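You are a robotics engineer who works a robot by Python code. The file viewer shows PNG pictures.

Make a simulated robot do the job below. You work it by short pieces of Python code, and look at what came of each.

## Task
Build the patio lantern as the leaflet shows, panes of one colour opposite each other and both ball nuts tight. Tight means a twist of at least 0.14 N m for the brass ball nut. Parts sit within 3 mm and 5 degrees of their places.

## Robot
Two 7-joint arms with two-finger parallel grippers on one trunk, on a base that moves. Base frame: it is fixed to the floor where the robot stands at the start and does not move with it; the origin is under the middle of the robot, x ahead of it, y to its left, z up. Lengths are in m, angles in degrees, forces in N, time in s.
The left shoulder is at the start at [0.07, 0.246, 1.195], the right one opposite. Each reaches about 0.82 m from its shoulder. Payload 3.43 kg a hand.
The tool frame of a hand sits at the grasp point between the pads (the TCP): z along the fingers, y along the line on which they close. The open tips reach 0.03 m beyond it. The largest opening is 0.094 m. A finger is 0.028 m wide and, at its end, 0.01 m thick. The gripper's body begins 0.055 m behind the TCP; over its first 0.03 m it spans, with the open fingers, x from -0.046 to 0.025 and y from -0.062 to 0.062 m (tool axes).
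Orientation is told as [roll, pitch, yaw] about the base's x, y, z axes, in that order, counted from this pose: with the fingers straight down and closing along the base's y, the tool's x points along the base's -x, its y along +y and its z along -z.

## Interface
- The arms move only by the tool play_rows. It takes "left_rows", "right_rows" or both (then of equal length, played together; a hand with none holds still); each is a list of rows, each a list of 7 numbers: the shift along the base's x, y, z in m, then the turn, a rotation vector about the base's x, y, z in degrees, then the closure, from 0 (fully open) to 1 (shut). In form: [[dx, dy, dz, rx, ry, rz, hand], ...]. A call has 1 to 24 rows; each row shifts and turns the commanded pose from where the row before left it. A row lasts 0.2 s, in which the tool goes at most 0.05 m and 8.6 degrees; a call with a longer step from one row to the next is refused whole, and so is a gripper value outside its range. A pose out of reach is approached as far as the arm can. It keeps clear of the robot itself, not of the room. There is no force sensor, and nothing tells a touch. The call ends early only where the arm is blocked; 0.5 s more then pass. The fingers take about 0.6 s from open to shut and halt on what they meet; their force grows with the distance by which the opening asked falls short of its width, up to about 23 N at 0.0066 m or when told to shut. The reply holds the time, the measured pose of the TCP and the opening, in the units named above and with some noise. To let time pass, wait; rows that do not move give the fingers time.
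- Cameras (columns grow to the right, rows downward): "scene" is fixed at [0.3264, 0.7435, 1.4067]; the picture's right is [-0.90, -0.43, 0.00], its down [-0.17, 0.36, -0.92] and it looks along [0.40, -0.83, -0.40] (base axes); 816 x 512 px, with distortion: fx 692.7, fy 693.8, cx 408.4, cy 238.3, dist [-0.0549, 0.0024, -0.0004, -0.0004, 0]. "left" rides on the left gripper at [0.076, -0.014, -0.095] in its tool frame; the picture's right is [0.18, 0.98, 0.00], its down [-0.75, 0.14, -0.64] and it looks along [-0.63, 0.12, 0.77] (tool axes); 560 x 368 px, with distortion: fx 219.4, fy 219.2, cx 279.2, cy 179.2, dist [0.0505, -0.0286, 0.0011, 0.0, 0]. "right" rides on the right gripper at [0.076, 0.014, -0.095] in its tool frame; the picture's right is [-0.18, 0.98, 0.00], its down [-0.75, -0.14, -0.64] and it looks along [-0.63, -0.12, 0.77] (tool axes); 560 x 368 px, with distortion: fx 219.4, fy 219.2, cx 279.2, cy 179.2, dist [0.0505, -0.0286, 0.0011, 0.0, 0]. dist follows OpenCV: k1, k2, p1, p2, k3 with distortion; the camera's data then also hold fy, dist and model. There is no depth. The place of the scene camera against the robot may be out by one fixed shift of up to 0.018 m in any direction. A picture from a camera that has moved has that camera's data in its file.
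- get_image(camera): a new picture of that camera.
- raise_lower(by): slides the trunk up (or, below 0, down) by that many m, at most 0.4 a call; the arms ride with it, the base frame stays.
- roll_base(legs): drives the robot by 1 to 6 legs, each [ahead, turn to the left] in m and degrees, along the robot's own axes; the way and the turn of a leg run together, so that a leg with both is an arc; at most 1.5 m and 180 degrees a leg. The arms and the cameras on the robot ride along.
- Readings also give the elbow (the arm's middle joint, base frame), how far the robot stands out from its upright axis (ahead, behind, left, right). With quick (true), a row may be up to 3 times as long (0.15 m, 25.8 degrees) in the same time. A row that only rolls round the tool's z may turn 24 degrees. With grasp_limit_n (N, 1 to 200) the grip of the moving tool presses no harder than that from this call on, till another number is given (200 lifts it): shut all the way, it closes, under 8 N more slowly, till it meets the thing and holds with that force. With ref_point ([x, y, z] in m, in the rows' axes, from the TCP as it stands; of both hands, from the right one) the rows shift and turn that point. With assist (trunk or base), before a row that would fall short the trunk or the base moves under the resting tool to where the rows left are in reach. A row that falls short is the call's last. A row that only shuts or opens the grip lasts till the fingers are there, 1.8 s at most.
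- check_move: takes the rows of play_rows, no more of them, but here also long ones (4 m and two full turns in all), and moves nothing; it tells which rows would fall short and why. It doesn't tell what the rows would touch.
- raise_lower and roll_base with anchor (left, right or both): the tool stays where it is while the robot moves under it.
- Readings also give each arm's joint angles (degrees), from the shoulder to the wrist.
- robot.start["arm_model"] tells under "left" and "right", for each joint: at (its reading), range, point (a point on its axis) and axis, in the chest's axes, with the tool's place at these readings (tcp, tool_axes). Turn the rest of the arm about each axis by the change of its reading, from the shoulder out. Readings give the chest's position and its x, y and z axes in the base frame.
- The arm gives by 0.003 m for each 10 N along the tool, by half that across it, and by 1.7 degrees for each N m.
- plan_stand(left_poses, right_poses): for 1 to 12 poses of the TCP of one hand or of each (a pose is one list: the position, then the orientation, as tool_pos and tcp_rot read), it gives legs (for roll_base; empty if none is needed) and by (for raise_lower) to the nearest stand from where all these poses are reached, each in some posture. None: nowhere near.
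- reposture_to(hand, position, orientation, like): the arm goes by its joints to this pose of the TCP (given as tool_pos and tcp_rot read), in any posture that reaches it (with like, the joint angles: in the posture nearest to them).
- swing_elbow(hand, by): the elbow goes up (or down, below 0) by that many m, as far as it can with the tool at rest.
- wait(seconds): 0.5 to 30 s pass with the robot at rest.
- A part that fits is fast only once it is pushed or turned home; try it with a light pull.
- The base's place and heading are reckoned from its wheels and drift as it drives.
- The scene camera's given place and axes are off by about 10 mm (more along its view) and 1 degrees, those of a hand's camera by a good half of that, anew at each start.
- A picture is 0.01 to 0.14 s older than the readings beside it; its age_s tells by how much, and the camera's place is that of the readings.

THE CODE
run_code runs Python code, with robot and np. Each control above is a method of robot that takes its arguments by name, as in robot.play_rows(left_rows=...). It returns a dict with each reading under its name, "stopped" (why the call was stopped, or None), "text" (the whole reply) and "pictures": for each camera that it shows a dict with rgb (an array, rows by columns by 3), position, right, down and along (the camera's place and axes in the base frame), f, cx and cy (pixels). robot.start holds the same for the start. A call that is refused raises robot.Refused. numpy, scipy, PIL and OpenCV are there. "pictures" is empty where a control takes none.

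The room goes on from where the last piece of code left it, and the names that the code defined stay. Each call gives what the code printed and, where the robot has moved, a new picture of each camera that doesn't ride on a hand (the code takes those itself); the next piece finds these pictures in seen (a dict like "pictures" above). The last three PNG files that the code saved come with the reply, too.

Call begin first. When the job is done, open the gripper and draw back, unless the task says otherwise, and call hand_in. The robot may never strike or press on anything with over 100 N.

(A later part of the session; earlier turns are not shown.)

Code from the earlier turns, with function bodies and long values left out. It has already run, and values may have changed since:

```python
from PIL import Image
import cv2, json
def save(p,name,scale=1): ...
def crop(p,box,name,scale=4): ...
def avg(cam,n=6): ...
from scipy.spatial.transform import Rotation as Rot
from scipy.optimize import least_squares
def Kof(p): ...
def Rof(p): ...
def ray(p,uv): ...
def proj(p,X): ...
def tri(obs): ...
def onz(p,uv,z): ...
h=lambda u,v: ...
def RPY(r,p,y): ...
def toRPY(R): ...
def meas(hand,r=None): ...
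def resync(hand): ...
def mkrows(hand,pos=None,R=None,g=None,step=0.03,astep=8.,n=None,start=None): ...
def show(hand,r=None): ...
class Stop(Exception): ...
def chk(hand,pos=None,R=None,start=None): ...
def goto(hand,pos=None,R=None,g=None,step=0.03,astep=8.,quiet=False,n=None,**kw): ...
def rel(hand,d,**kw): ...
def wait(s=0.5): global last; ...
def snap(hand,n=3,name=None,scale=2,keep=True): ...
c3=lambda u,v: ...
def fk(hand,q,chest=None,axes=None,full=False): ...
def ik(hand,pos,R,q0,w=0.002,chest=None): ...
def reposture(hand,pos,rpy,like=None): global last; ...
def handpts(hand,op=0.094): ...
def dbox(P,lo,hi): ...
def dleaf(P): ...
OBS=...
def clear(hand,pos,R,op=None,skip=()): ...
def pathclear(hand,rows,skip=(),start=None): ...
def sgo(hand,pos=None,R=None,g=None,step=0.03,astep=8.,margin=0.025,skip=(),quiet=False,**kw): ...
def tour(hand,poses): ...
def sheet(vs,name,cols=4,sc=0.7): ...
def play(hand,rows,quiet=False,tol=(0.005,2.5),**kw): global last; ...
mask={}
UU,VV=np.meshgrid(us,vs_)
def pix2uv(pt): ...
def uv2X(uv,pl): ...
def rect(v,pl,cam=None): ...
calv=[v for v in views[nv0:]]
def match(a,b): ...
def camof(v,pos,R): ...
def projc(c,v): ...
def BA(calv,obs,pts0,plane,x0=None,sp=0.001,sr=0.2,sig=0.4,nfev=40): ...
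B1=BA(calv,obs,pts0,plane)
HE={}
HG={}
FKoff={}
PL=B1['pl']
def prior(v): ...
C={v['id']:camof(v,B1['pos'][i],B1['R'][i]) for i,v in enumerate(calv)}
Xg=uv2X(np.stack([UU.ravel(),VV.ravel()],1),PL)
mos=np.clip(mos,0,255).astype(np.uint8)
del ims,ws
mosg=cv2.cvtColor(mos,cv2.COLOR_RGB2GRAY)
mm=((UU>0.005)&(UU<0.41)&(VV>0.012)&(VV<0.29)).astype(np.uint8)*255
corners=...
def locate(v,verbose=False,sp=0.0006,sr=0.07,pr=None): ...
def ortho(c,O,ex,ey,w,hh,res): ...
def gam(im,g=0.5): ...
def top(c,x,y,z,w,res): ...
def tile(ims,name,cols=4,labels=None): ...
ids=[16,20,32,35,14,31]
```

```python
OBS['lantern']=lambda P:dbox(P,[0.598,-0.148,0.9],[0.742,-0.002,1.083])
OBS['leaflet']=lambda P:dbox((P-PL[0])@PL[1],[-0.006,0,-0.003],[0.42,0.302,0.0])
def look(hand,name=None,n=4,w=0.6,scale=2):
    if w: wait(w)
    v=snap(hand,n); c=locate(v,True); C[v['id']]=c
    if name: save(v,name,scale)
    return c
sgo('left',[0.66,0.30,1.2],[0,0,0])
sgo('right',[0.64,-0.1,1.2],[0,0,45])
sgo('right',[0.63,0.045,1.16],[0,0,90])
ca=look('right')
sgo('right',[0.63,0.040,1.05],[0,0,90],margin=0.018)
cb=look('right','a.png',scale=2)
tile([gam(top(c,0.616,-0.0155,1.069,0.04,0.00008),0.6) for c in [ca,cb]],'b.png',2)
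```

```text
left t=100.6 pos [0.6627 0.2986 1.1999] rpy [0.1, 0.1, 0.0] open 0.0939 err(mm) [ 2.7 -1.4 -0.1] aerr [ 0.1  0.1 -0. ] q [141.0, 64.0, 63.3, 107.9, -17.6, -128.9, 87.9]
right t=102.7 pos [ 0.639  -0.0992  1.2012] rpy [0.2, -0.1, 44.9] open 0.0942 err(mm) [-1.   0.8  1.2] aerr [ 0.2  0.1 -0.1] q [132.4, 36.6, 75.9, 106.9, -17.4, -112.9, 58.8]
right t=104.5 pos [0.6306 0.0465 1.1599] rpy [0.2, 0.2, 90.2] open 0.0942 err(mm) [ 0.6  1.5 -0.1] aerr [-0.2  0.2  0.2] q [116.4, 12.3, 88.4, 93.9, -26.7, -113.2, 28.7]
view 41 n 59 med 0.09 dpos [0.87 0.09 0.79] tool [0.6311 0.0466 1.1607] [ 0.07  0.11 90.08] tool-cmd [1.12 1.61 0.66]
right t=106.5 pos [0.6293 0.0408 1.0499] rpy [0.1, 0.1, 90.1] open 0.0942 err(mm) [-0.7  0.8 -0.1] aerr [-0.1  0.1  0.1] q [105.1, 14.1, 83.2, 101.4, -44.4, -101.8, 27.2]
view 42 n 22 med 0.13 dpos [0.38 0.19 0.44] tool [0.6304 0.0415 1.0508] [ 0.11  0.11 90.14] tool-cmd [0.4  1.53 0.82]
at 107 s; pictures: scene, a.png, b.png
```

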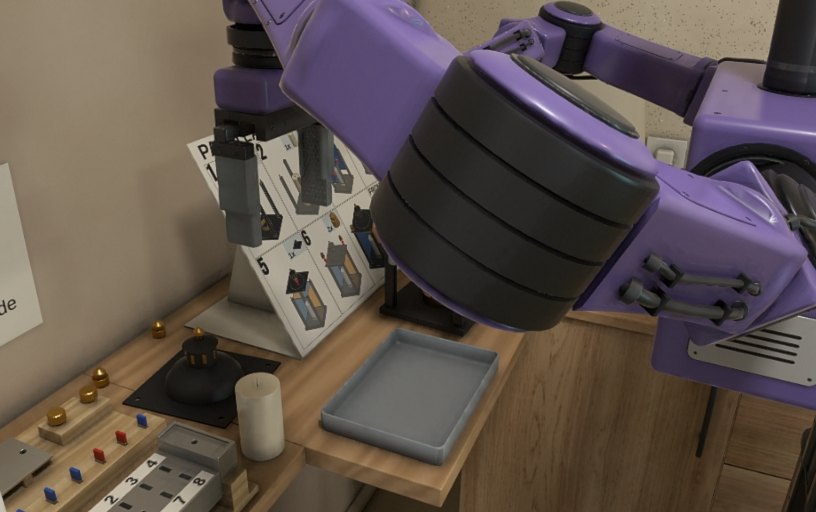

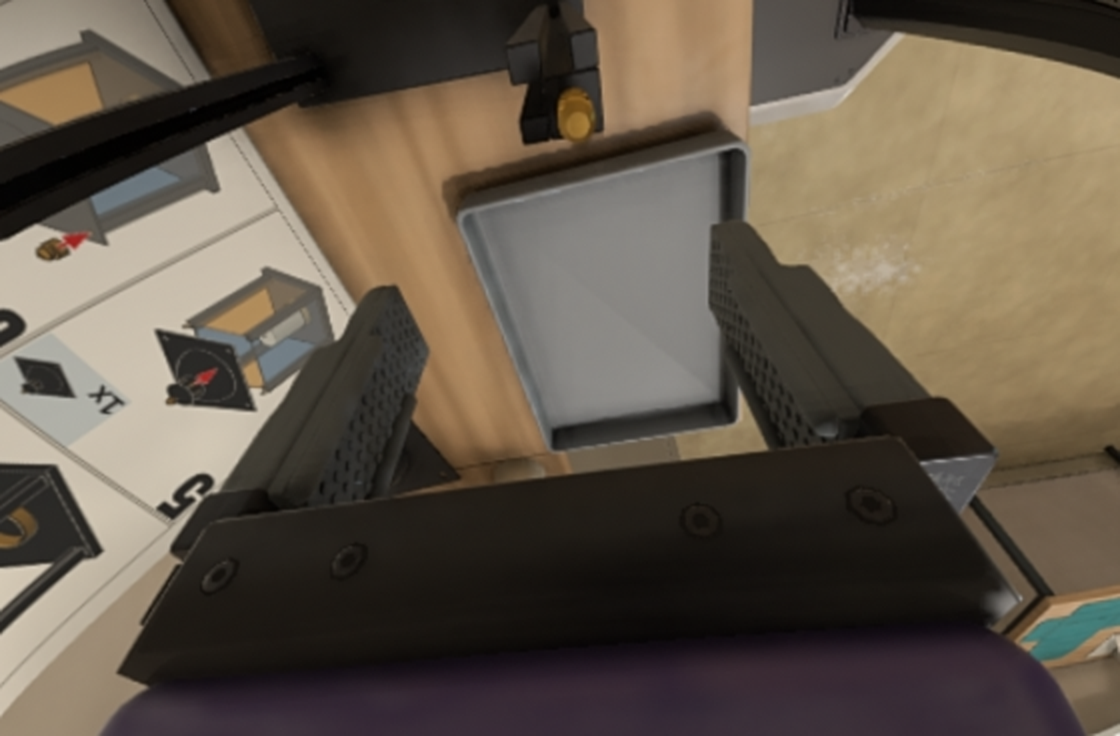

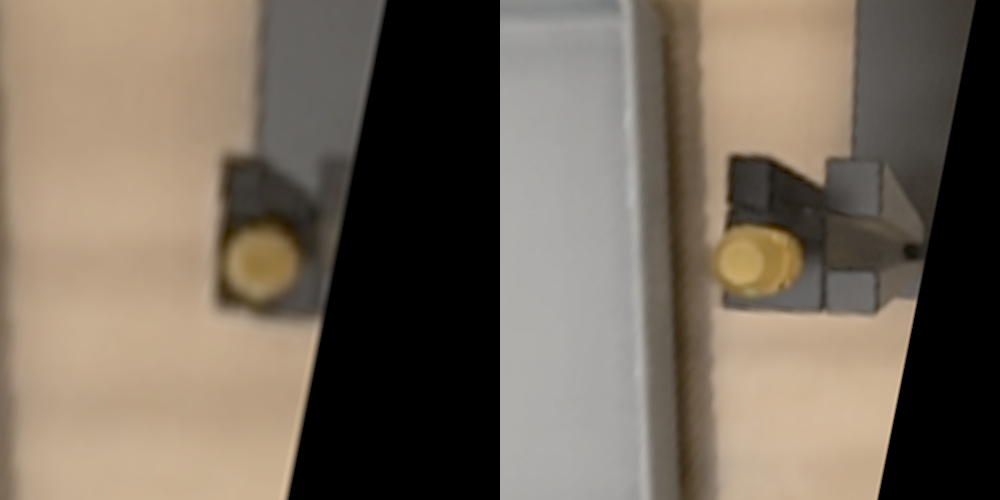

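```python
for hd,poly in {'left':[(50,368),(66,300),(120,224),(450,255),(470,275),(500,368)],'right':[(45,368),(55,335),(100,256),(455,213),(515,300),(550,368)]}.items():
    m=np.full((368,560),255,np.uint8); cv2.fillPoly(m,[np.array(poly,np.int32)],0); mask[hd]=m
def setgrip(hand,g,n=1,**kw):
    return play(hand,[[0,0,0,0,0,0,float(g)]]*n,**kw)
posts0={'NL':(0.616,-0.0155),'FL':(0.726,-0.0185),'NR':(0.613,-0.126),'FR':(0.723,-0.129)}
def dposts(P):
    return np.min([dbox(P,[x-0.009,y-0.009,0.9],[x+0.009,y+0.009,1.083]) for x,y in posts0.values()]+[dbox(P,[0.598,-0.148,0.9],[0.742,-0.002,0.94])],0)
OBS['lantern']=dposts
setgrip('right',1)
close={}
sgo('right',[0.63,0.032,1.05],margin=0.018); close['NL']=[cb,look('right','a.png')]
sgo('right',[0.738,0.035,1.05],margin=0.018); close['FL']=[look('right')]
sgo('right',[0.72,0.028,1.06],margin=0.018); close['FL'].append(look('right'))
sgo('right',[0.72,0.028,1.14],margin=0.018)
sgo('right',[0.735,-0.075,1.14],margin=0.018)
sgo('right',[0.735,-0.075,1.06],margin=0.018); close['FR']=[look('right')]
sgo('right',[0.715,-0.08,1.065],margin=0.018); close['FR'].append(look('right'))
sgo('right',[0.645,-0.08,1.065],margin=0.018); close['NR']=[look('right')]
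sgo('right',[0.626,-0.073,1.06],margin=0.018); close['NR'].append(look('right'))
sgo('right',[0.626,-0.073,1.15],margin=0.018)
ks=['FL','FR','NL','NR']
tile([gam(top(c,*posts0[k],1.069,0.032,0.00008),0.5) for k in ks for c in close[k]],'b.png',4,[k for k in ks for c in close[k]])
```

```text
right t=108.1 pos [0.6298 0.0412 1.0496] rpy [0.1, 0.1, 90.1] open 0.0 err(mm) [-0.2  1.2 -0.4] aerr [-0.1  0.1  0.1] q [105.1, 14.0, 83.2, 101.2, -44.4, -101.8, 27.1]
right t=108.9 pos [0.6304 0.0335 1.0505] rpy [0.1, 0.0, 90.1] open 0.0 err(mm) [0.4 1.5 0.5] aerr [-0.   0.1  0.1] q [105.3, 15.5, 82.9, 102.6, -44.6, -101.5, 26.8]
view 43 n 28 med 0.11 dpos [0.59 0.48 0.08] tool [0.631  0.0341 1.0502] [ 0.14  0.13 90.07] tool-cmd [1.05 2.13 0.22]
right t=110.8 pos [0.7362 0.0364 1.0489] rpy [0.3, 0.2, 90.2] open 0.0 err(mm) [-1.8  1.4 -1.1] aerr [-0.2  0.3  0.2] q [100.5, 8.7, 83.7, 77.0, -44.7, -106.9, 11.4]
view 44 n 42 med 0.13 dpos [ 0.98 -0.44  0.08] tool [0.7384 0.0368 1.0496] [ 0.13  0.16 90.03] tool-cmd [ 0.45  1.75 -0.41]
right t=112.2 pos [0.7192 0.0286 1.0588] rpy [0.1, 0.2, 90.1] open 0.0 err(mm) [-0.8  0.6 -1.2] aerr [-0.2  0.1  0.1] q [101.3, 11.8, 84.9, 83.3, -44.3, -107.7, 15.1]
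view 45 n 47 med 0.12 dpos [-0.17  0.35 -0.04] tool [0.7201 0.0293 1.0596] [ 0.14  0.12 90.08] tool-cmd [ 0.09  1.3  -0.37]
right t=114.0 pos [0.7209 0.0297 1.1394] rpy [0.2, 0.3, 90.2] open 0.0 err(mm) [ 0.9  1.7 -0.6] aerr [-0.3  0.2  0.2] q [110.6, 10.2, 86.2, 78.2, -31.6, -115.6, 16.4]
right t=115.4 pos [ 0.7346 -0.0731  1.1396] rpy [0.1, 0.2, 90.1] open 0.0 err(mm) [-0.4  1.9 -0.4] aerr [-0.2  0.1  0.1] q [110.1, 27.0, 86.3, 88.4, -32.2, -118.3, 11.6]
right t=116.6 pos [ 0.7352 -0.073   1.0598] rpy [0.2, 0.3, 90.1] open 0.0 err(mm) [ 0.2  2.  -0.2] aerr [-0.3  0.2  0.1] q [100.9, 28.6, 85.7, 92.7, -44.5, -110.5, 9.4]
view 46 n 46 med 0.1 dpos [-0.44  0.45 -0.41] tool [ 0.7358 -0.0726  1.0597] [ 0.15  0.12 90.04] tool-cmd [ 0.8   2.41 -0.27]
right t=117.8 pos [ 0.7149 -0.0787  1.0625] rpy [0.0, 0.2, 90.2] open 0.0 err(mm) [-0.1  1.3 -2.5] aerr [-0.2 -0.   0.2] q [102.6, 31.4, 85.0, 98.2, -43.8, -109.8, 11.6]
view 47 n 51 med 0.11 dpos [ 0.21  0.16 -0.04] tool [ 0.716  -0.0781  1.0642] [ 0.15  0.13 90.04] tool-cmd [ 1.01  1.87 -0.84]
right t=119.5 pos [ 0.6453 -0.0784  1.0638] rpy [0.0, 0.3, 90.1] open 0.0 err(mm) [ 0.3  1.6 -1.2] aerr [-0.3 -0.   0.1] q [104.0, 36.8, 85.1, 114.1, -43.9, -107.9, 21.1]
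view 48 n 45 med 0.11 dpos [-0.06  0.72  0.71] tool [ 0.6467 -0.0778  1.0645] [ 0.12  0.11 90.07] tool-cmd [ 1.74  2.18 -0.52]
right t=120.8 pos [ 0.6264 -0.0707  1.0609] rpy [0.0, 0.3, 90.1] open 0.0 err(mm) [0.4 2.3 0.9] aerr [-0.3 -0.   0.1] q [104.7, 36.5, 84.4, 117.3, -44.4, -106.2, 23.6]
view 49 n 40 med 0.11 dpos [-0.06  0.27 -0.19] tool [ 0.6274 -0.0706  1.0603] [ 0.17  0.16 90.04] tool-cmd [1.4  2.43 0.27]
right t=122.6 pos [ 0.6275 -0.0713  1.1483] rpy [0.1, 0.3, 90.2] open 0.0 err(mm) [ 1.5  1.7 -1.7] aerr [-0.3  0.1  0.2] q [116.3, 35.2, 87.3, 111.9, -27.2, -115.0, 25.0]
at 123 s; pictures: scene, a.png, b.png
```

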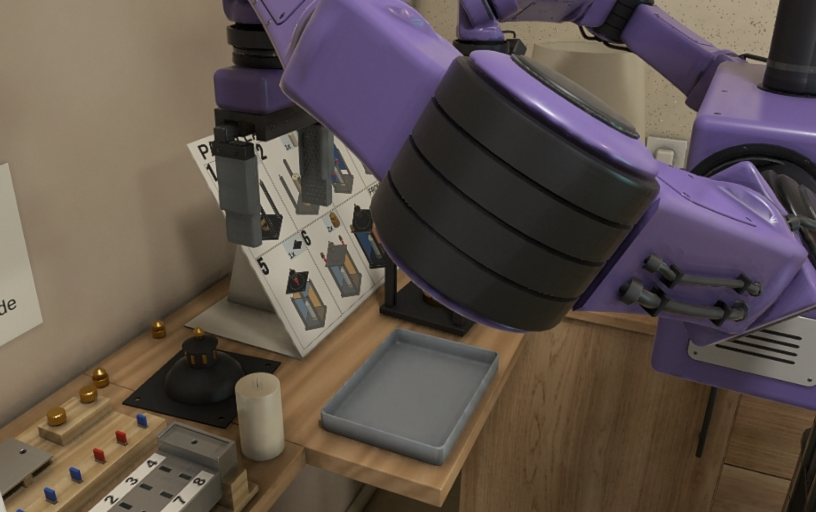

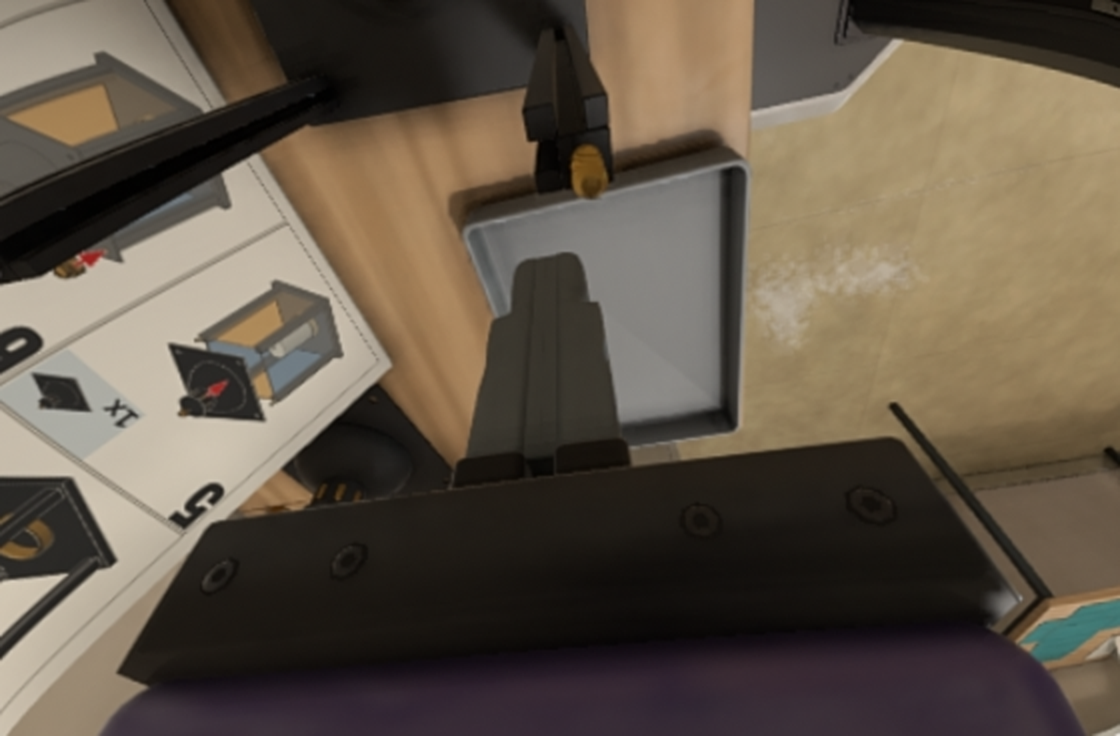

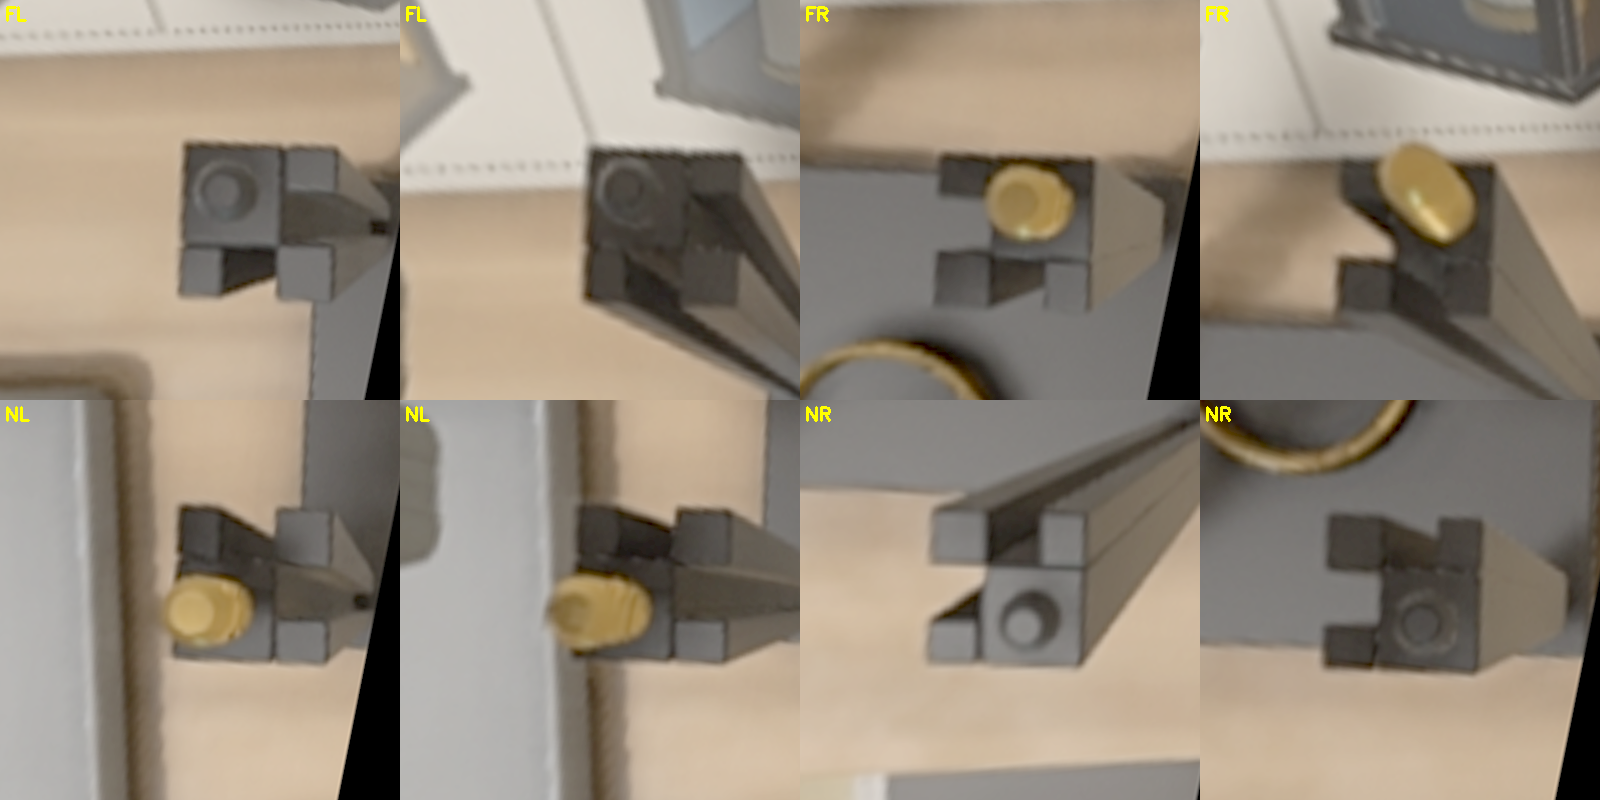

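```python
picks={('FL',0):[(186,142),(337,147),(333,299),(181,295)],('FL',1):[(190,148),(342,153),(337,304),(186,299)],
('FR',0):[(141,155),(294,158),(289,310),(135,305)],('FR',1):[(144,160),(295,164),(290,315),(139,311)],
('NL',0):[(181,107),(332,111),(328,262),(175,258)],('NL',1):[(179,106),(331,111),(326,262),(174,257)],
('NR',0):[(133,109),(287,112),(282,265),(128,260)],('NR',1):[(129,115),(282,120),(277,273),(125,267)]}
SG={'FL':(1,1),'FR':(1,-1),'NL':(-1,1),'NR':(-1,-1)}
def L2W(L,pts):
    pts=np.atleast_2d(np.array(pts,float)); R=Rot.from_euler('z',L['yaw'],degrees=True).as_matrix()
    return pts@R.T+np.array([L['x'],L['y'],L['z']])
def f(x):
    L=dict(x=x[0],y=x[1],z=x[2],yaw=x[3]); o,w=x[4],x[5]; r=[]
    for (k,j),pp in picks.items():
        sx,sy=SG[k]; cx,cy=sx*(o-w/2),sy*(o-w/2); c=close[k][j]
        for (u,v_),(dx,dy) in zip(pp,[(1,1),(1,-1),(-1,-1),(-1,1)]):
            Xp=np.array([posts0[k][0]-(v_-200)*0.00008,posts0[k][1]-(u-200)*0.00008,1.069])
            X=L2W(L,[cx+dx*w/2,cy+dy*w/2,0])[0]; d=X-c['position']; X=c['position']+d*(1.069-c['position'][2])/d[2]
            r+=list((X-Xp)[:2]*1e3)
    return r
sol=least_squares(f,[0.67,-0.073,1.067,-2,0.06,0.012]); print(sol.x,np.round(np.array(sol.fun).reshape(8,4,2).mean(1),2))
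L=dict(x=sol.x[0],y=sol.x[1],z=sol.x[2],yaw=sol.x[3]); LO=sol.x[4]
def post_outline(sx,sy,o=None):
    o=o or LO
    q=[(0,0),(12.2,0),(12.2,3.5),(8,3.5),(8,7.9),(12.2,7.9),(12.2,12.2),(7.9,12.2),(7.9,8),(3.5,8),(3.5,12.2),(0,12.2),(0,0)]
    return [[sx*(o-a*1e-3),sy*(o-b*1e-3),0] for a,b in q]
def zoom(c,X,half=20,sc=10,lines=(),g=0.6,dots=()):
    q=proj(c,X); hx,hy=(half,half) if np.isscalar(half) else half
    x0,y0=int(round(q[0]))-hx,int(round(q[1]))-hy
    M=np.array([[sc,0,-(x0-0.5)*sc-0.5],[0,sc,-(y0-0.5)*sc-0.5]],float)
    im=gam(cv2.warpAffine(c['rgb'],M,(2*hx*sc,2*hy*sc),flags=cv2.INTER_CUBIC),g)
    for k,ln in enumerate(lines):
        col=(255,0,0)
        if isinstance(ln,tuple): ln,col=ln
        ln=np.array(ln,float); dense=np.vstack([np.linspace(a,b,6) for a,b in zip(ln[:-1],ln[1:])])
        p=proj(c,dense)@M[:,:2].T+M[:,2]; cv2.polylines(im,[np.round(np.clip(p,-1e5,1e5)*16).astype(np.int32)],False,col,1,cv2.LINE_AA,4)
    for d in dots:
        p=proj(c,d)@M[:,:2].T+M[:,2]; cv2.circle(im,tuple(np.round(p*16).astype(int)),40,(0,255,0),-1,cv2.LINE_AA,4)
    return im
def postlines(L): return [L2W(L,post_outline(*SG[k])) for k in SG]
def postc(L,k,z=0): return L2W(L,[SG[k][0]*(LO-0.006),SG[k][1]*(LO-0.006),z])[0]
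tile([zoom(C[i],postc(L,k),16,10,postlines(L)) for i in [16,20,32,35] for k in ks],'a.png',4,[f'{i} {k}' for i in [16,20,32,35] for k in ks])
```

```text
[ 0.6689 -0.0746  1.0671 -2.0303  0.0597  0.0124] [[-0.13 -0.13]
 [-0.11  0.1 ]
 [ 0.01 -0.04]
 [ 0.03  0.04]
 [ 0.11  0.27]
 [ 0.09 -0.04]
 [-0.09 -0.  ]
 [ 0.09 -0.2 ]]
at 123 s; pictures: a.png
```

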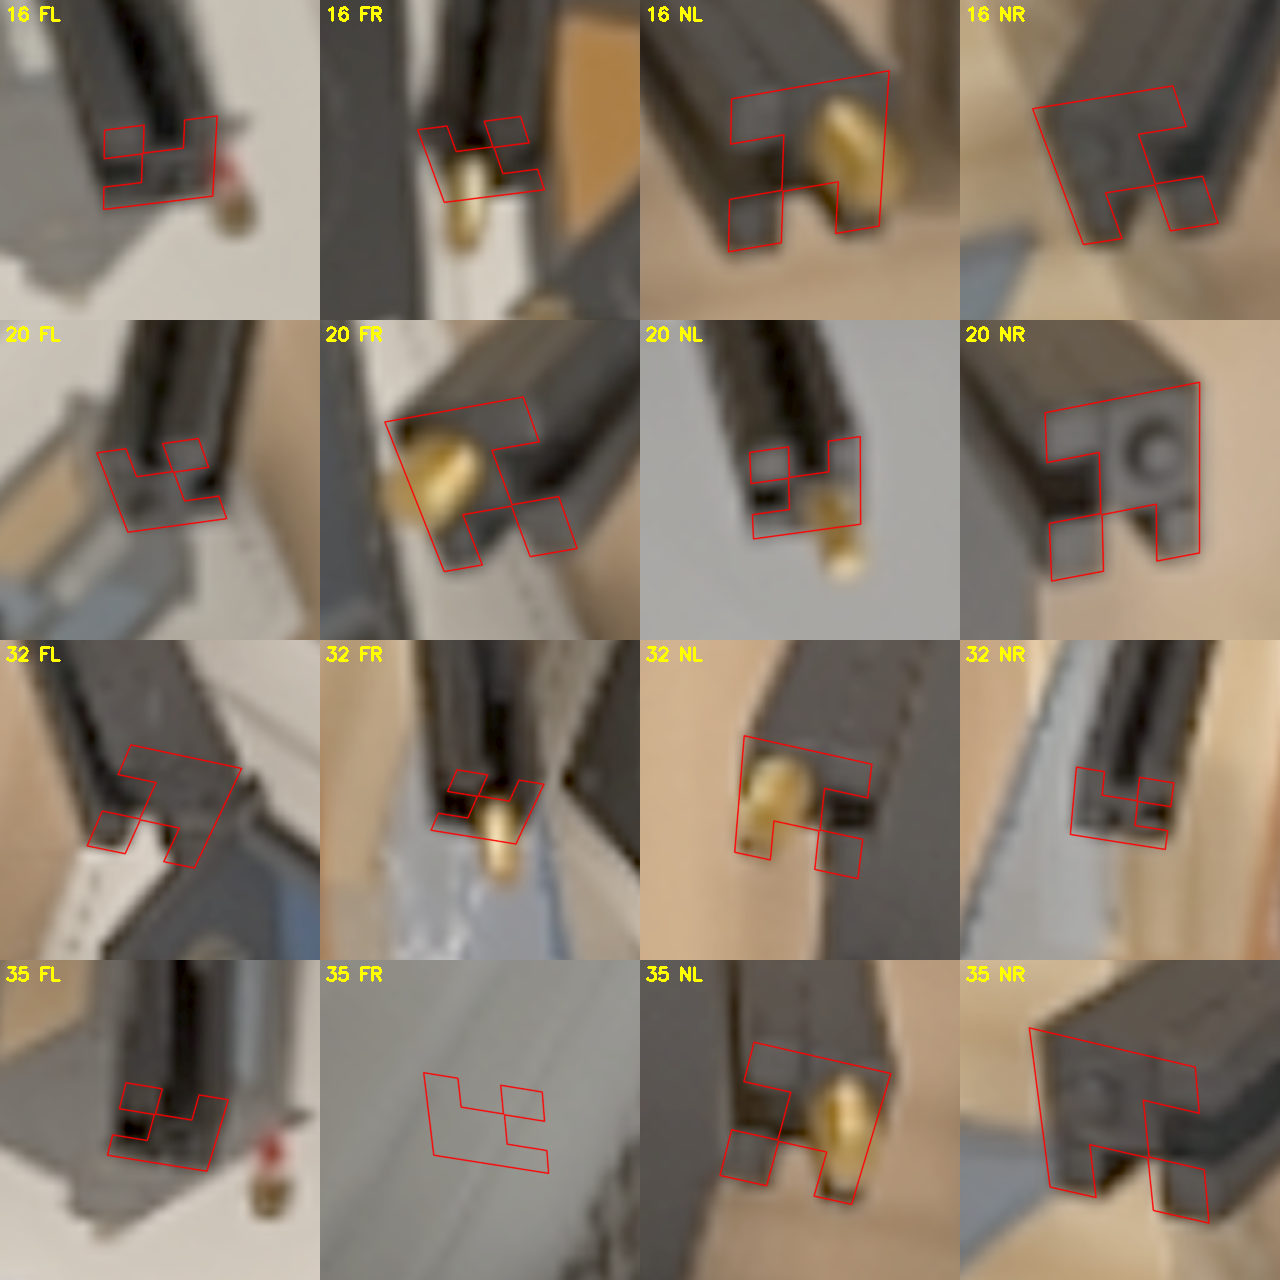

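```python
from scipy.ndimage import map_coordinates, gaussian_filter1d
def circ(x,y,z,r,n=48,a0=0,a1=360):
    a=np.radians(np.linspace(a0,a1,n)); return np.stack([x+r*np.cos(a),y+r*np.sin(a),np.full(n,z)],1)
def edgefit(cams,model,x0,search=(4,3,2),chan=None,thr=6,verbose=True,pri=None,sm=0.6):
    """model(x,c)-> list of (points Nx3, polarity); polarity +1: brighter to the side of the normal (dy,-dx), 0: any"""
    x=np.array(x0,float)
    for sr in search:
        data=[]
        for c in cams:
            img=c['rgb'].astype(float); mk=mask.get(c['cam'])
            ch=[img@np.array(chan,float)] if chan is not None else [img[...,k] for k in range(3)]
            dd=[]
            for P3,pol in model(x,c):
                q=proj(c,P3); t=np.gradient(q,axis=0); t/=np.linalg.norm(t,axis=1,keepdims=True)+1e-12; n=np.stack([t[:,1],-t[:,0]],1)
                s=np.arange(-sr-2,sr+2.01,0.25); S=q[:,None]+s[None,:,None]*n[:,None]
                G=[gaussian_filter1d(map_coordinates(I,[S[...,1],S[...,0]],order=1,mode='nearest'),sm*4,axis=1,order=1)*4 for I in ch]
                g=np.sqrt(np.mean(np.square(G),0)) if pol==0 else np.mean(G,0)*pol
                g[:,np.abs(s)>sr]=-1; j=g.argmax(1); i=np.arange(len(q)); a,b,cc=g[i,j-1],g[i,j],g[i,np.minimum(j+1,len(s)-1)]
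                ok=(b>thr)&(a>0)&(cc>0)&(q[:,0]>2)&(q[:,1]>2)&(q[:,0]<img.shape[1]-3)&(q[:,1]<img.shape[0]-3)&(((P3-c['position'])@c['along'])>0.02)
                if mk is not None: ok&=mk[np.clip(q[:,1],0,367).astype(int),np.clip(q[:,0],0,559).astype(int)]>0
                off=s[j]+0.25*0.5*(a-cc)/np.minimum(a-2*b+cc,-1e-9)
                dd.append((q+off[:,None]*n,n,ok))
            data.append(dd)
        def f(x,per=False):
            r=[np.concatenate([(((proj(c,P3)-e)*n).sum(1))[ok] for (P3,pol),(e,n,ok) in zip(model(x,c),dd)]) for c,dd in zip(cams,data)]
            if per: return r
            r=np.concatenate(r)
            return r if pri is None else np.r_[r,(x-np.array(x0))/np.array(pri)*0.3]
        x=least_squares(f,x,loss='cauchy',f_scale=0.4,x_scale='jac').x
    if verbose: print('fit',np.round(x,5).tolist(),[(len(r),round(float(np.median(np.abs(r))),2)) for r in f(x,True) if len(r)])
    return x
ids=[16,20,32,35,14,31]
tile([gam(top(C[i],L['x'],L['y'],0.918,0.16,0.0004),0.6) for i in ids],'a.png',3,ids)
ids=[25,40,26,27,28,7]
tile([gam(top(C[i],0.715,0.287,0.986,0.12,0.0003),0.8) for i in ids],'b.png',3,ids)
```

```text
at 123 s; pictures: a.png, b.png
```

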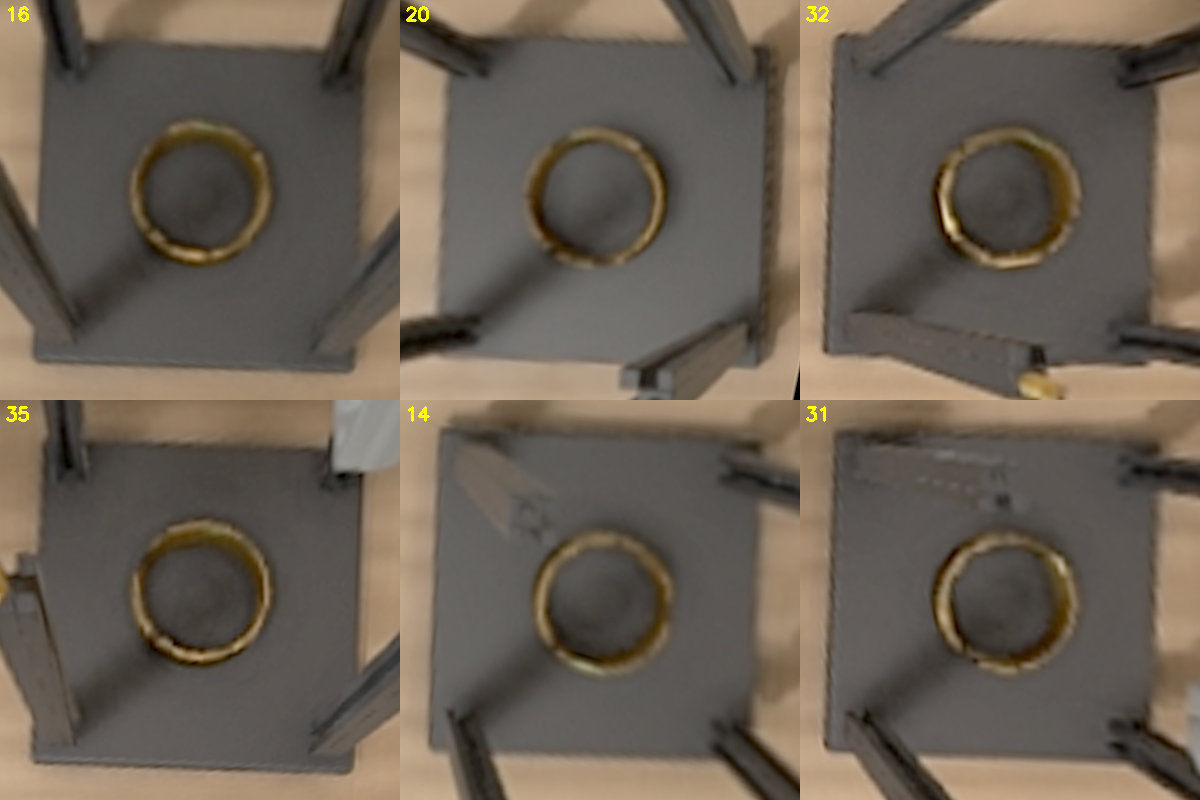

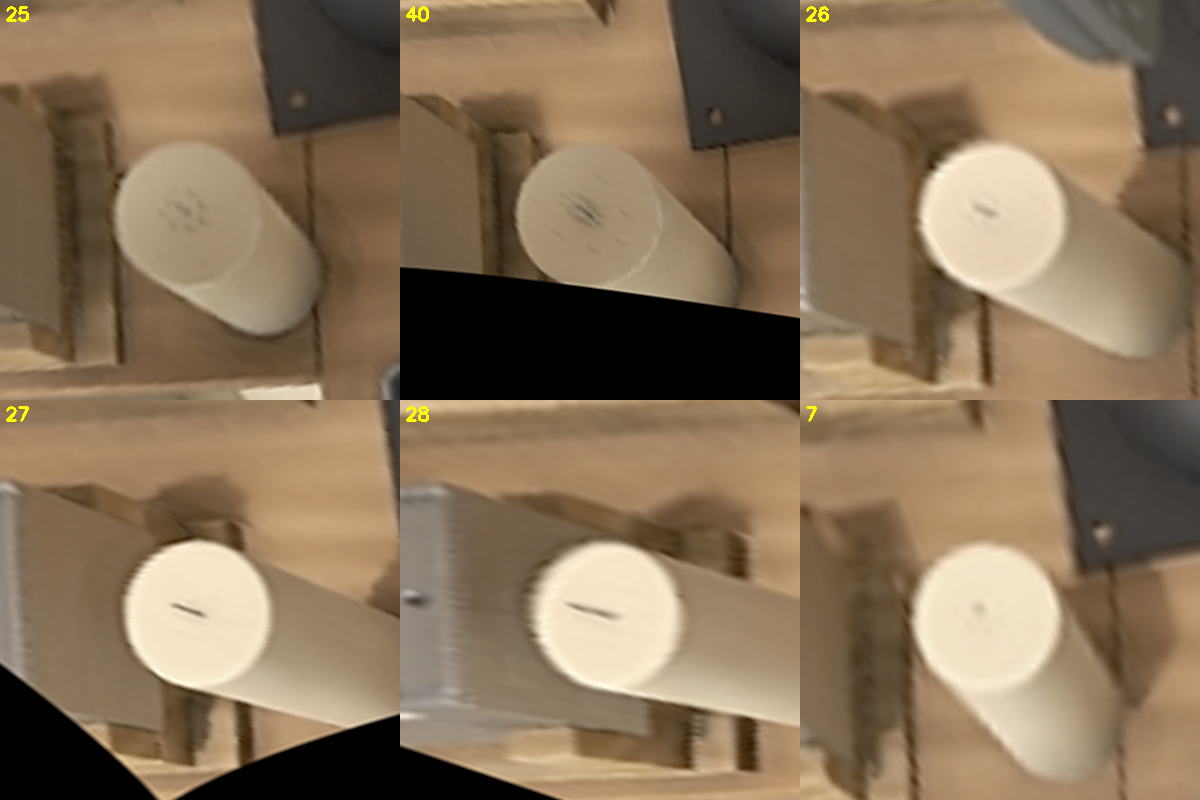

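```python
def m_candle(x,c): return [(circ(x[0],x[1],x[2],x[3]),0)]
xc=edgefit([C[i] for i in [25,40,26,27,28,7,35,38,39]],m_candle,[0.7105,0.292,0.982,0.022])
def m_base(x,c):
    b,zt,zb=x; out=[]
    cl=Rot.from_euler('z',-L['yaw'],degrees=True).apply(c['position']-[L['x'],L['y'],0])
    for ax in [0,1]:
        for sg in [1,-1]:
            z=zb if cl[ax]*sg>0.064 else zt
            P3=np.zeros((20,3)); P3[:,ax]=sg*b; P3[:,1-ax]=np.linspace(-0.045,0.045,20); P3[:,2]=z-L['z']
            out.append((L2W(L,P3),0))
    return out
xb=edgefit([C[i] for i in [16,20,32,35,14,31,9,17,26,30,7,24,13]],m_base,[0.064,0.912,0.903])
def m_ring(x,c):
    d=np.array([x[0],x[1]])-c['position'][:2]; a=np.degrees(np.arctan2(d[1],d[0]))
    return [(circ(x[0],x[1],x[2],x[3],24,a-70,a+70),0),(circ(x[0],x[1],x[2],x[4],24,a+110,a+250),0)]
xr=edgefit([C[i] for i in [16,20,32,35,14,31,9,17,26,30,7,24,13]],m_ring,[L['x'],L['y'],0.926,0.028,0.0245],search=(2,1.5,1.5),chan=[1,0,-0.6])
ims=[]
for i in [16,32,26,7]:
    ims.append(zoom(C[i],[L['x'],L['y'],0.915],50,4,[p for p,_ in m_base(xb,C[i])]+[p for p,_ in m_ring(xr,C[i])]))
for i in [25,26,27,7]:
    ims.append(zoom(C[i],[xc[0],xc[1],0.95],40,5,[circ(*xc),circ(xc[0],xc[1],xb[2],xc[3])],g=1))
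tile(ims,'a.png')
```

```text
fit [0.71235, 0.29308, 0.98031, 0.02227] [(43, 0.23), (34, 0.16), (47, 0.13), (48, 0.13), (47, 0.1), (47, 0.09), (47, 0.1), (47, 0.07)]
fit [0.06585, 0.91248, 0.90434] [(66, 0.15), (51, 0.23), (66, 0.15), (66, 0.13), (59, 0.2), (59, 0.18), (52, 0.29), (53, 0.19), (54, 0.18), (63, 0.14), (77, 0.13), (57, 0.27), (49, 0.14)]
fit [0.66879, -0.07426, 0.92761, 0.0274, 0.0234] [(44, 0.13), (37, 0.15), (48, 0.14), (46, 0.17), (45, 0.11), (47, 0.1), (40, 0.2), (36, 0.17), (42, 0.25), (48, 0.14), (36, 0.12), (33, 0.19), (48, 0.13)]
at 123 s; pictures: a.png
```

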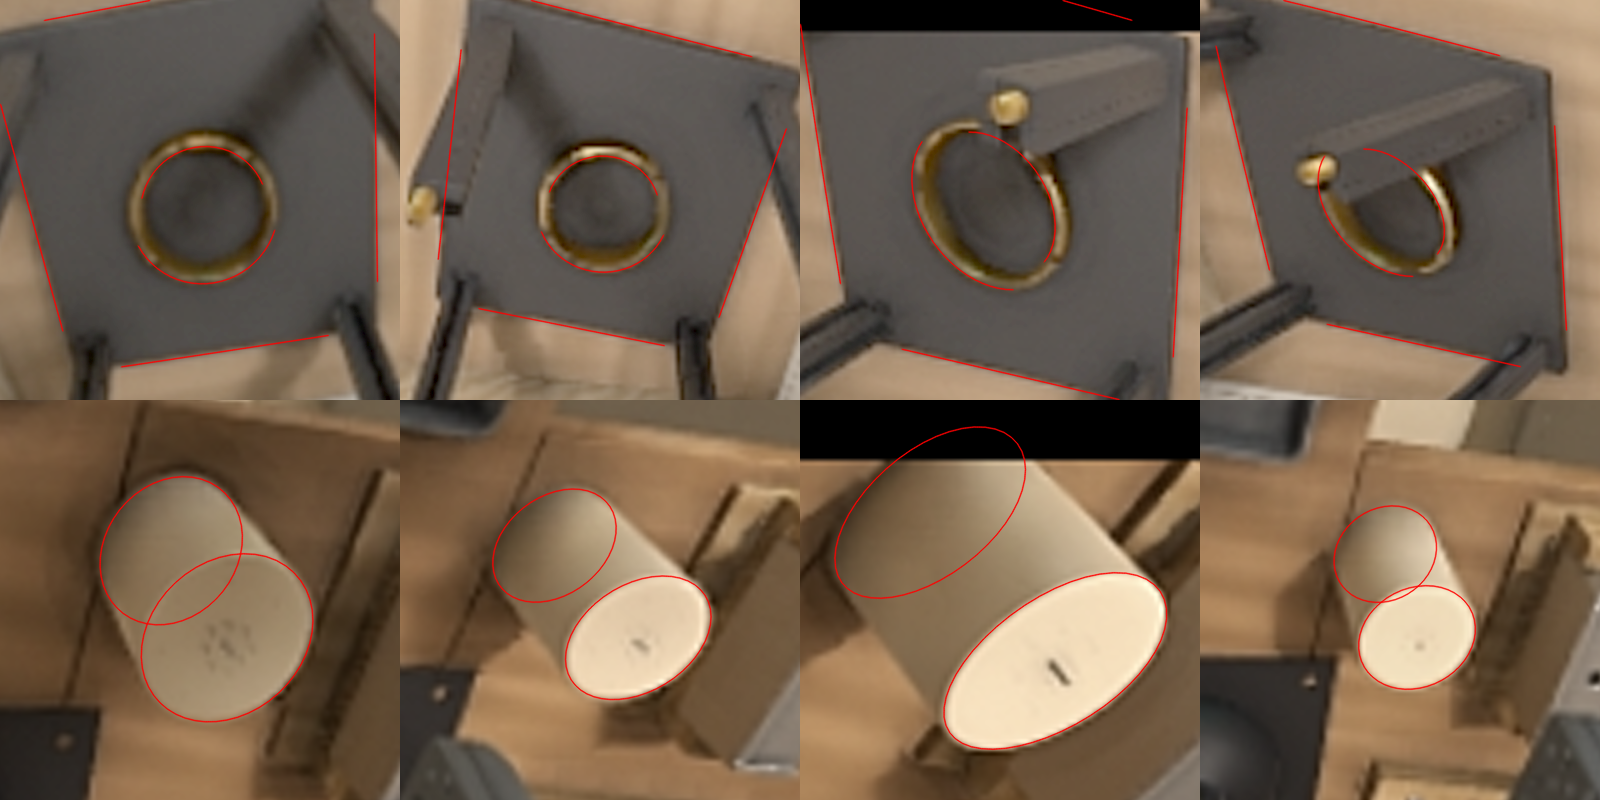

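```python
sgo('right',[0.66,-0.02,1.18],[0,-40,90])
sgo('left',[0.68,0.2,1.08],[0,0,0])
cl=look('left'); cr=look('right')
def T2W(tool,pts): return tool[0]+np.atleast_2d(np.array(pts,float))@tool[1].T
def box(lo,hi):
    x0,y0,z0=lo; x1,y1,z1=hi
    return [[x0,y0,z0],[x1,y0,z0],[x1,y1,z0],[x0,y1,z0],[x0,y0,z0],[x0,y0,z1],[x1,y0,z1],[x1,y0,z0],[x1,y0,z1],[x1,y1,z1],[x1,y1,z0],[x1,y1,z1],[x0,y1,z1],[x0,y1,z0],[x0,y1,z1],[x0,y0,z1]]
def fingerlines(tool,op): return [T2W(tool,box([-0.014,s_*op/2,0.0],[0.014,s_*(op/2+0.01),0.03])) for s_ in [1,-1]]
ln=fingerlines(cl['tool'],0.094)+[(T2W(cl['tool'],box([-0.046,-0.062,-0.085],[0.025,0.062,-0.055])),(0,255,0))]
Image.fromarray(zoom(cr,cl['tool'][0]+[0,0,0.06],(130,110),5,ln,g=0.7)).save('a.png')
tile([zoom(cl,T2W(cl['tool'],[0,0.05,0.015])[0],40,6,ln),zoom(cl,T2W(cl['tool'],[0,-0.05,0.015])[0],40,6,ln),zoom(cr,T2W(cr['tool'],[0,0,0.015])[0],40,6,fingerlines(cr['tool'],0))],'b.png',3)
```

```text
right t=124.2 pos [ 0.6596 -0.0185  1.1797] rpy [0.1, -39.9, 90.2] open 0.0 err(mm) [-0.4  1.5 -0.3] aerr [-0.1  0.1  0.3] q [95.6, 44.6, 105.6, 111.9, -40.9, -81.9, 2.1]
left t=126.0 pos [0.6815 0.1992 1.0811] rpy [0.1, 0.1, -0.1] open 0.0939 err(mm) [ 1.5 -0.8  1.1] aerr [ 0.1  0.1 -0.1] q [122.2, 52.8, 65.9, 113.6, -39.8, -102.5, 87.7]
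view 50 n 39 med 0.09 dpos [0.29 0.56 0.22] tool [0.6813 0.2003 1.0807] [-0.03  0.   -0.07] tool-cmd [1.31 0.33 0.74]
view 51 n 64 med 0.08 dpos [0.32 0.27 0.33] tool [ 0.6603 -0.0188  1.1797] [  0.17 -39.91  90.15] tool-cmd [ 0.28  1.19 -0.31]
at 127 s; pictures: scene, a.png, b.png
```

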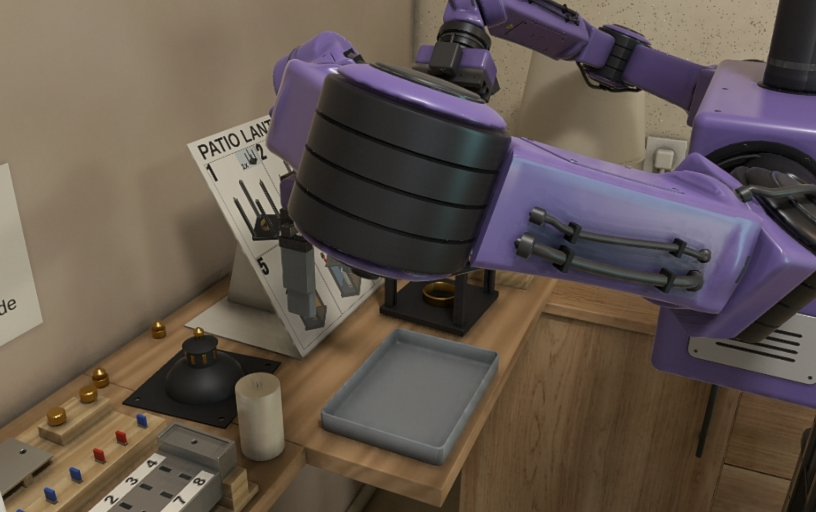

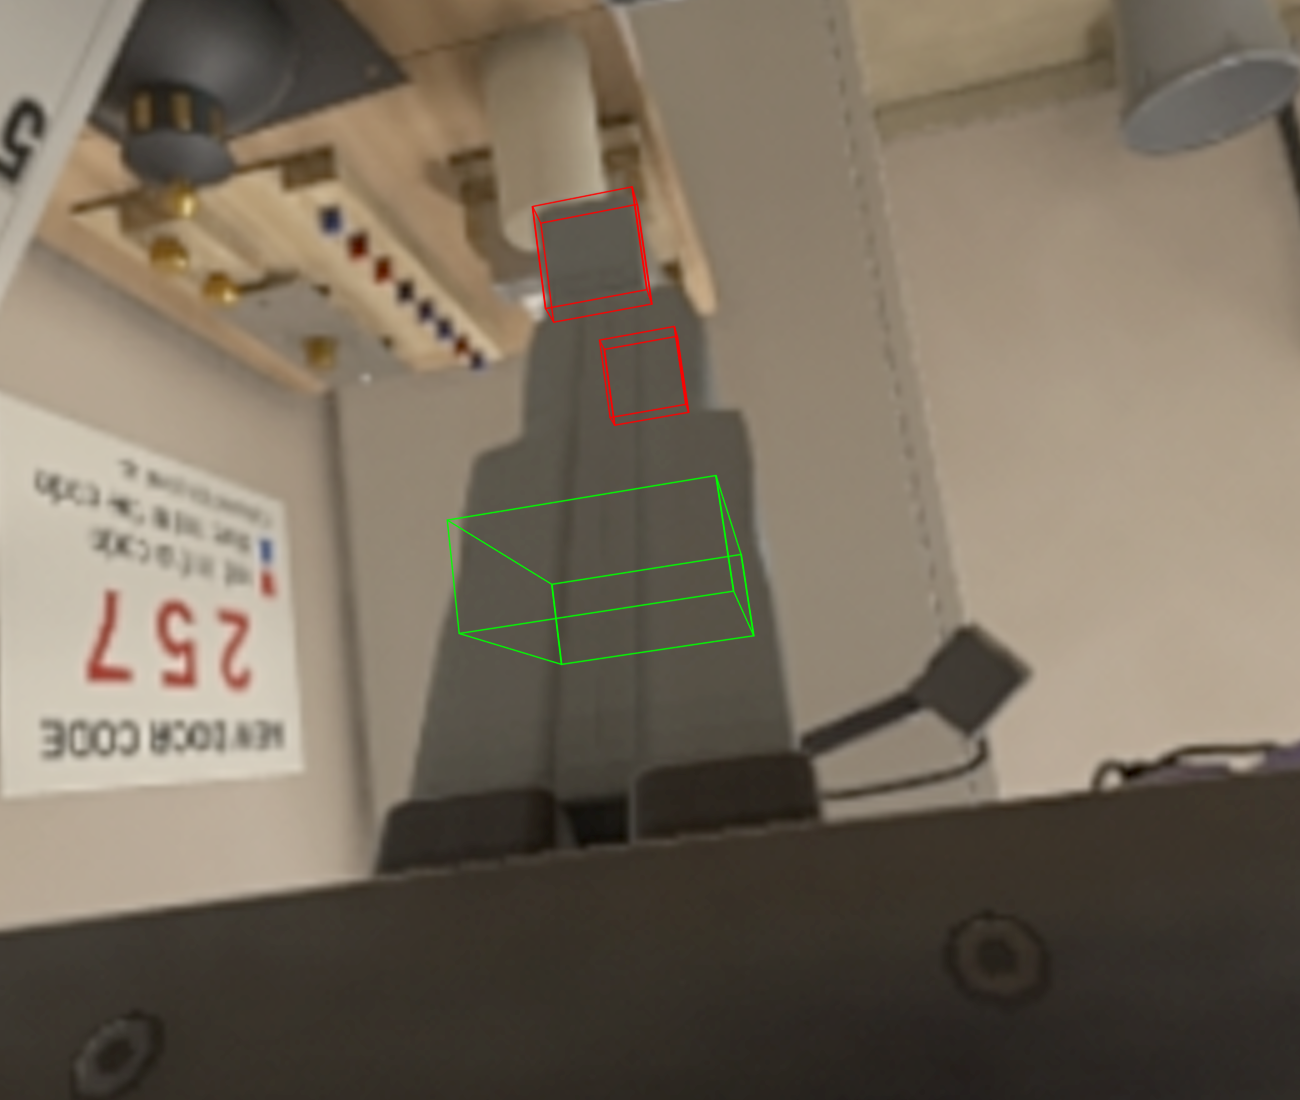

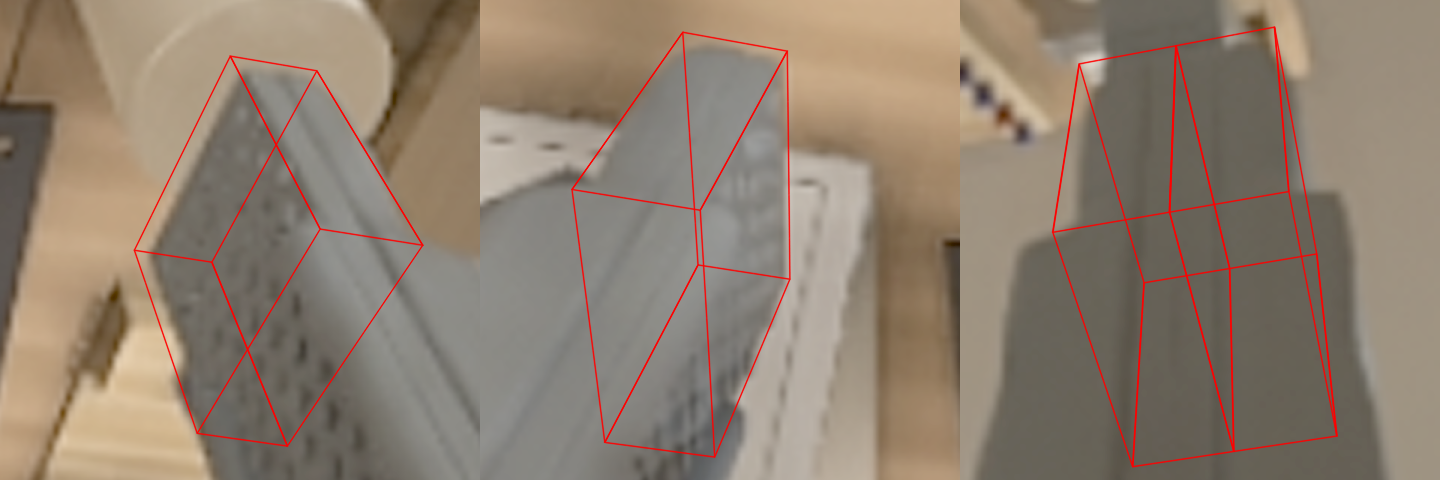

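```python
setgrip('right',0)
sgo('right',[0.66,0.0,1.16],[0,-55,90])
cl=look('left'); cr=look('right')
def bodyl(t): return [(T2W(t,box([-0.046,-0.062,-0.085],[0.025,0.062,-0.055])),(0,255,0))]
a=zoom(cr,cl['tool'][0]+[0,0,0.06],(90,100),4,bodyl(cl['tool']),g=0.7)[::-1,::-1]
sgo('left',[0.68,0.2,1.08],[0,0,-90])
cl=look('left'); cr=look('right')
b=zoom(cr,cl['tool'][0]+[0,0,0.06],(90,100),4,bodyl(cl['tool']),g=0.7)[::-1,::-1]
tile([a,b],'a.png',2)
```

```text
right t=128.2 pos [ 0.6596 -0.0191  1.1783] rpy [0.2, -39.8, 90.1] open 0.094 err(mm) [-0.4  0.9 -1.7] aerr [-0.2  0.2  0.2] q [95.4, 44.7, 105.5, 112.0, -41.2, -81.7, 1.9]
right t=129.4 pos [0.6597 0.0008 1.1601] rpy [-0.3, -54.9, 90.2] open 0.094 err(mm) [-0.3  0.8  0.1] aerr [-0.1 -0.2 -0. ] q [83.6, 47.9, 109.5, 116.5, -48.2, -63.6, -9.0]
view 52 n 39 med 0.08 dpos [0.39 0.44 0.17] tool [0.6814 0.2003 1.0806] [-0.03  0.01 -0.06] tool-cmd [1.37 0.26 0.61]
view 53 n 37 med 0.07 dpos [ 0.69 -0.63 -0.  ] tool [0.6606 0.0017 1.1597] [ -0.25 -54.91  90.11] tool-cmd [ 0.6   1.72 -0.33]
left t=133.5 pos [0.681  0.1988 1.08  ] rpy [-0.3, 0.0, -90.2] open 0.0939 err(mm) [ 1.  -1.2 -0. ] aerr [ 0.   0.3 -0.2] q [107.9, 55.2, 82.1, 113.4, -40.7, -112.9, 4.7]
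view 54 n 13 med 0.1 dpos [ 0.3   1.05 -0.4 ] tool [0.6813 0.2001 1.0793] [ -0.24   0.02 -90.07] tool-cmd [ 1.29  0.08 -0.75]
view 55 n 37 med 0.07 dpos [ 0.85 -0.27 -0.13] tool [0.6606 0.0016 1.1596] [ -0.25 -54.93  90.12] tool-cmd [ 0.57  1.64 -0.38]
at 135 s; pictures: scene, a.png
```

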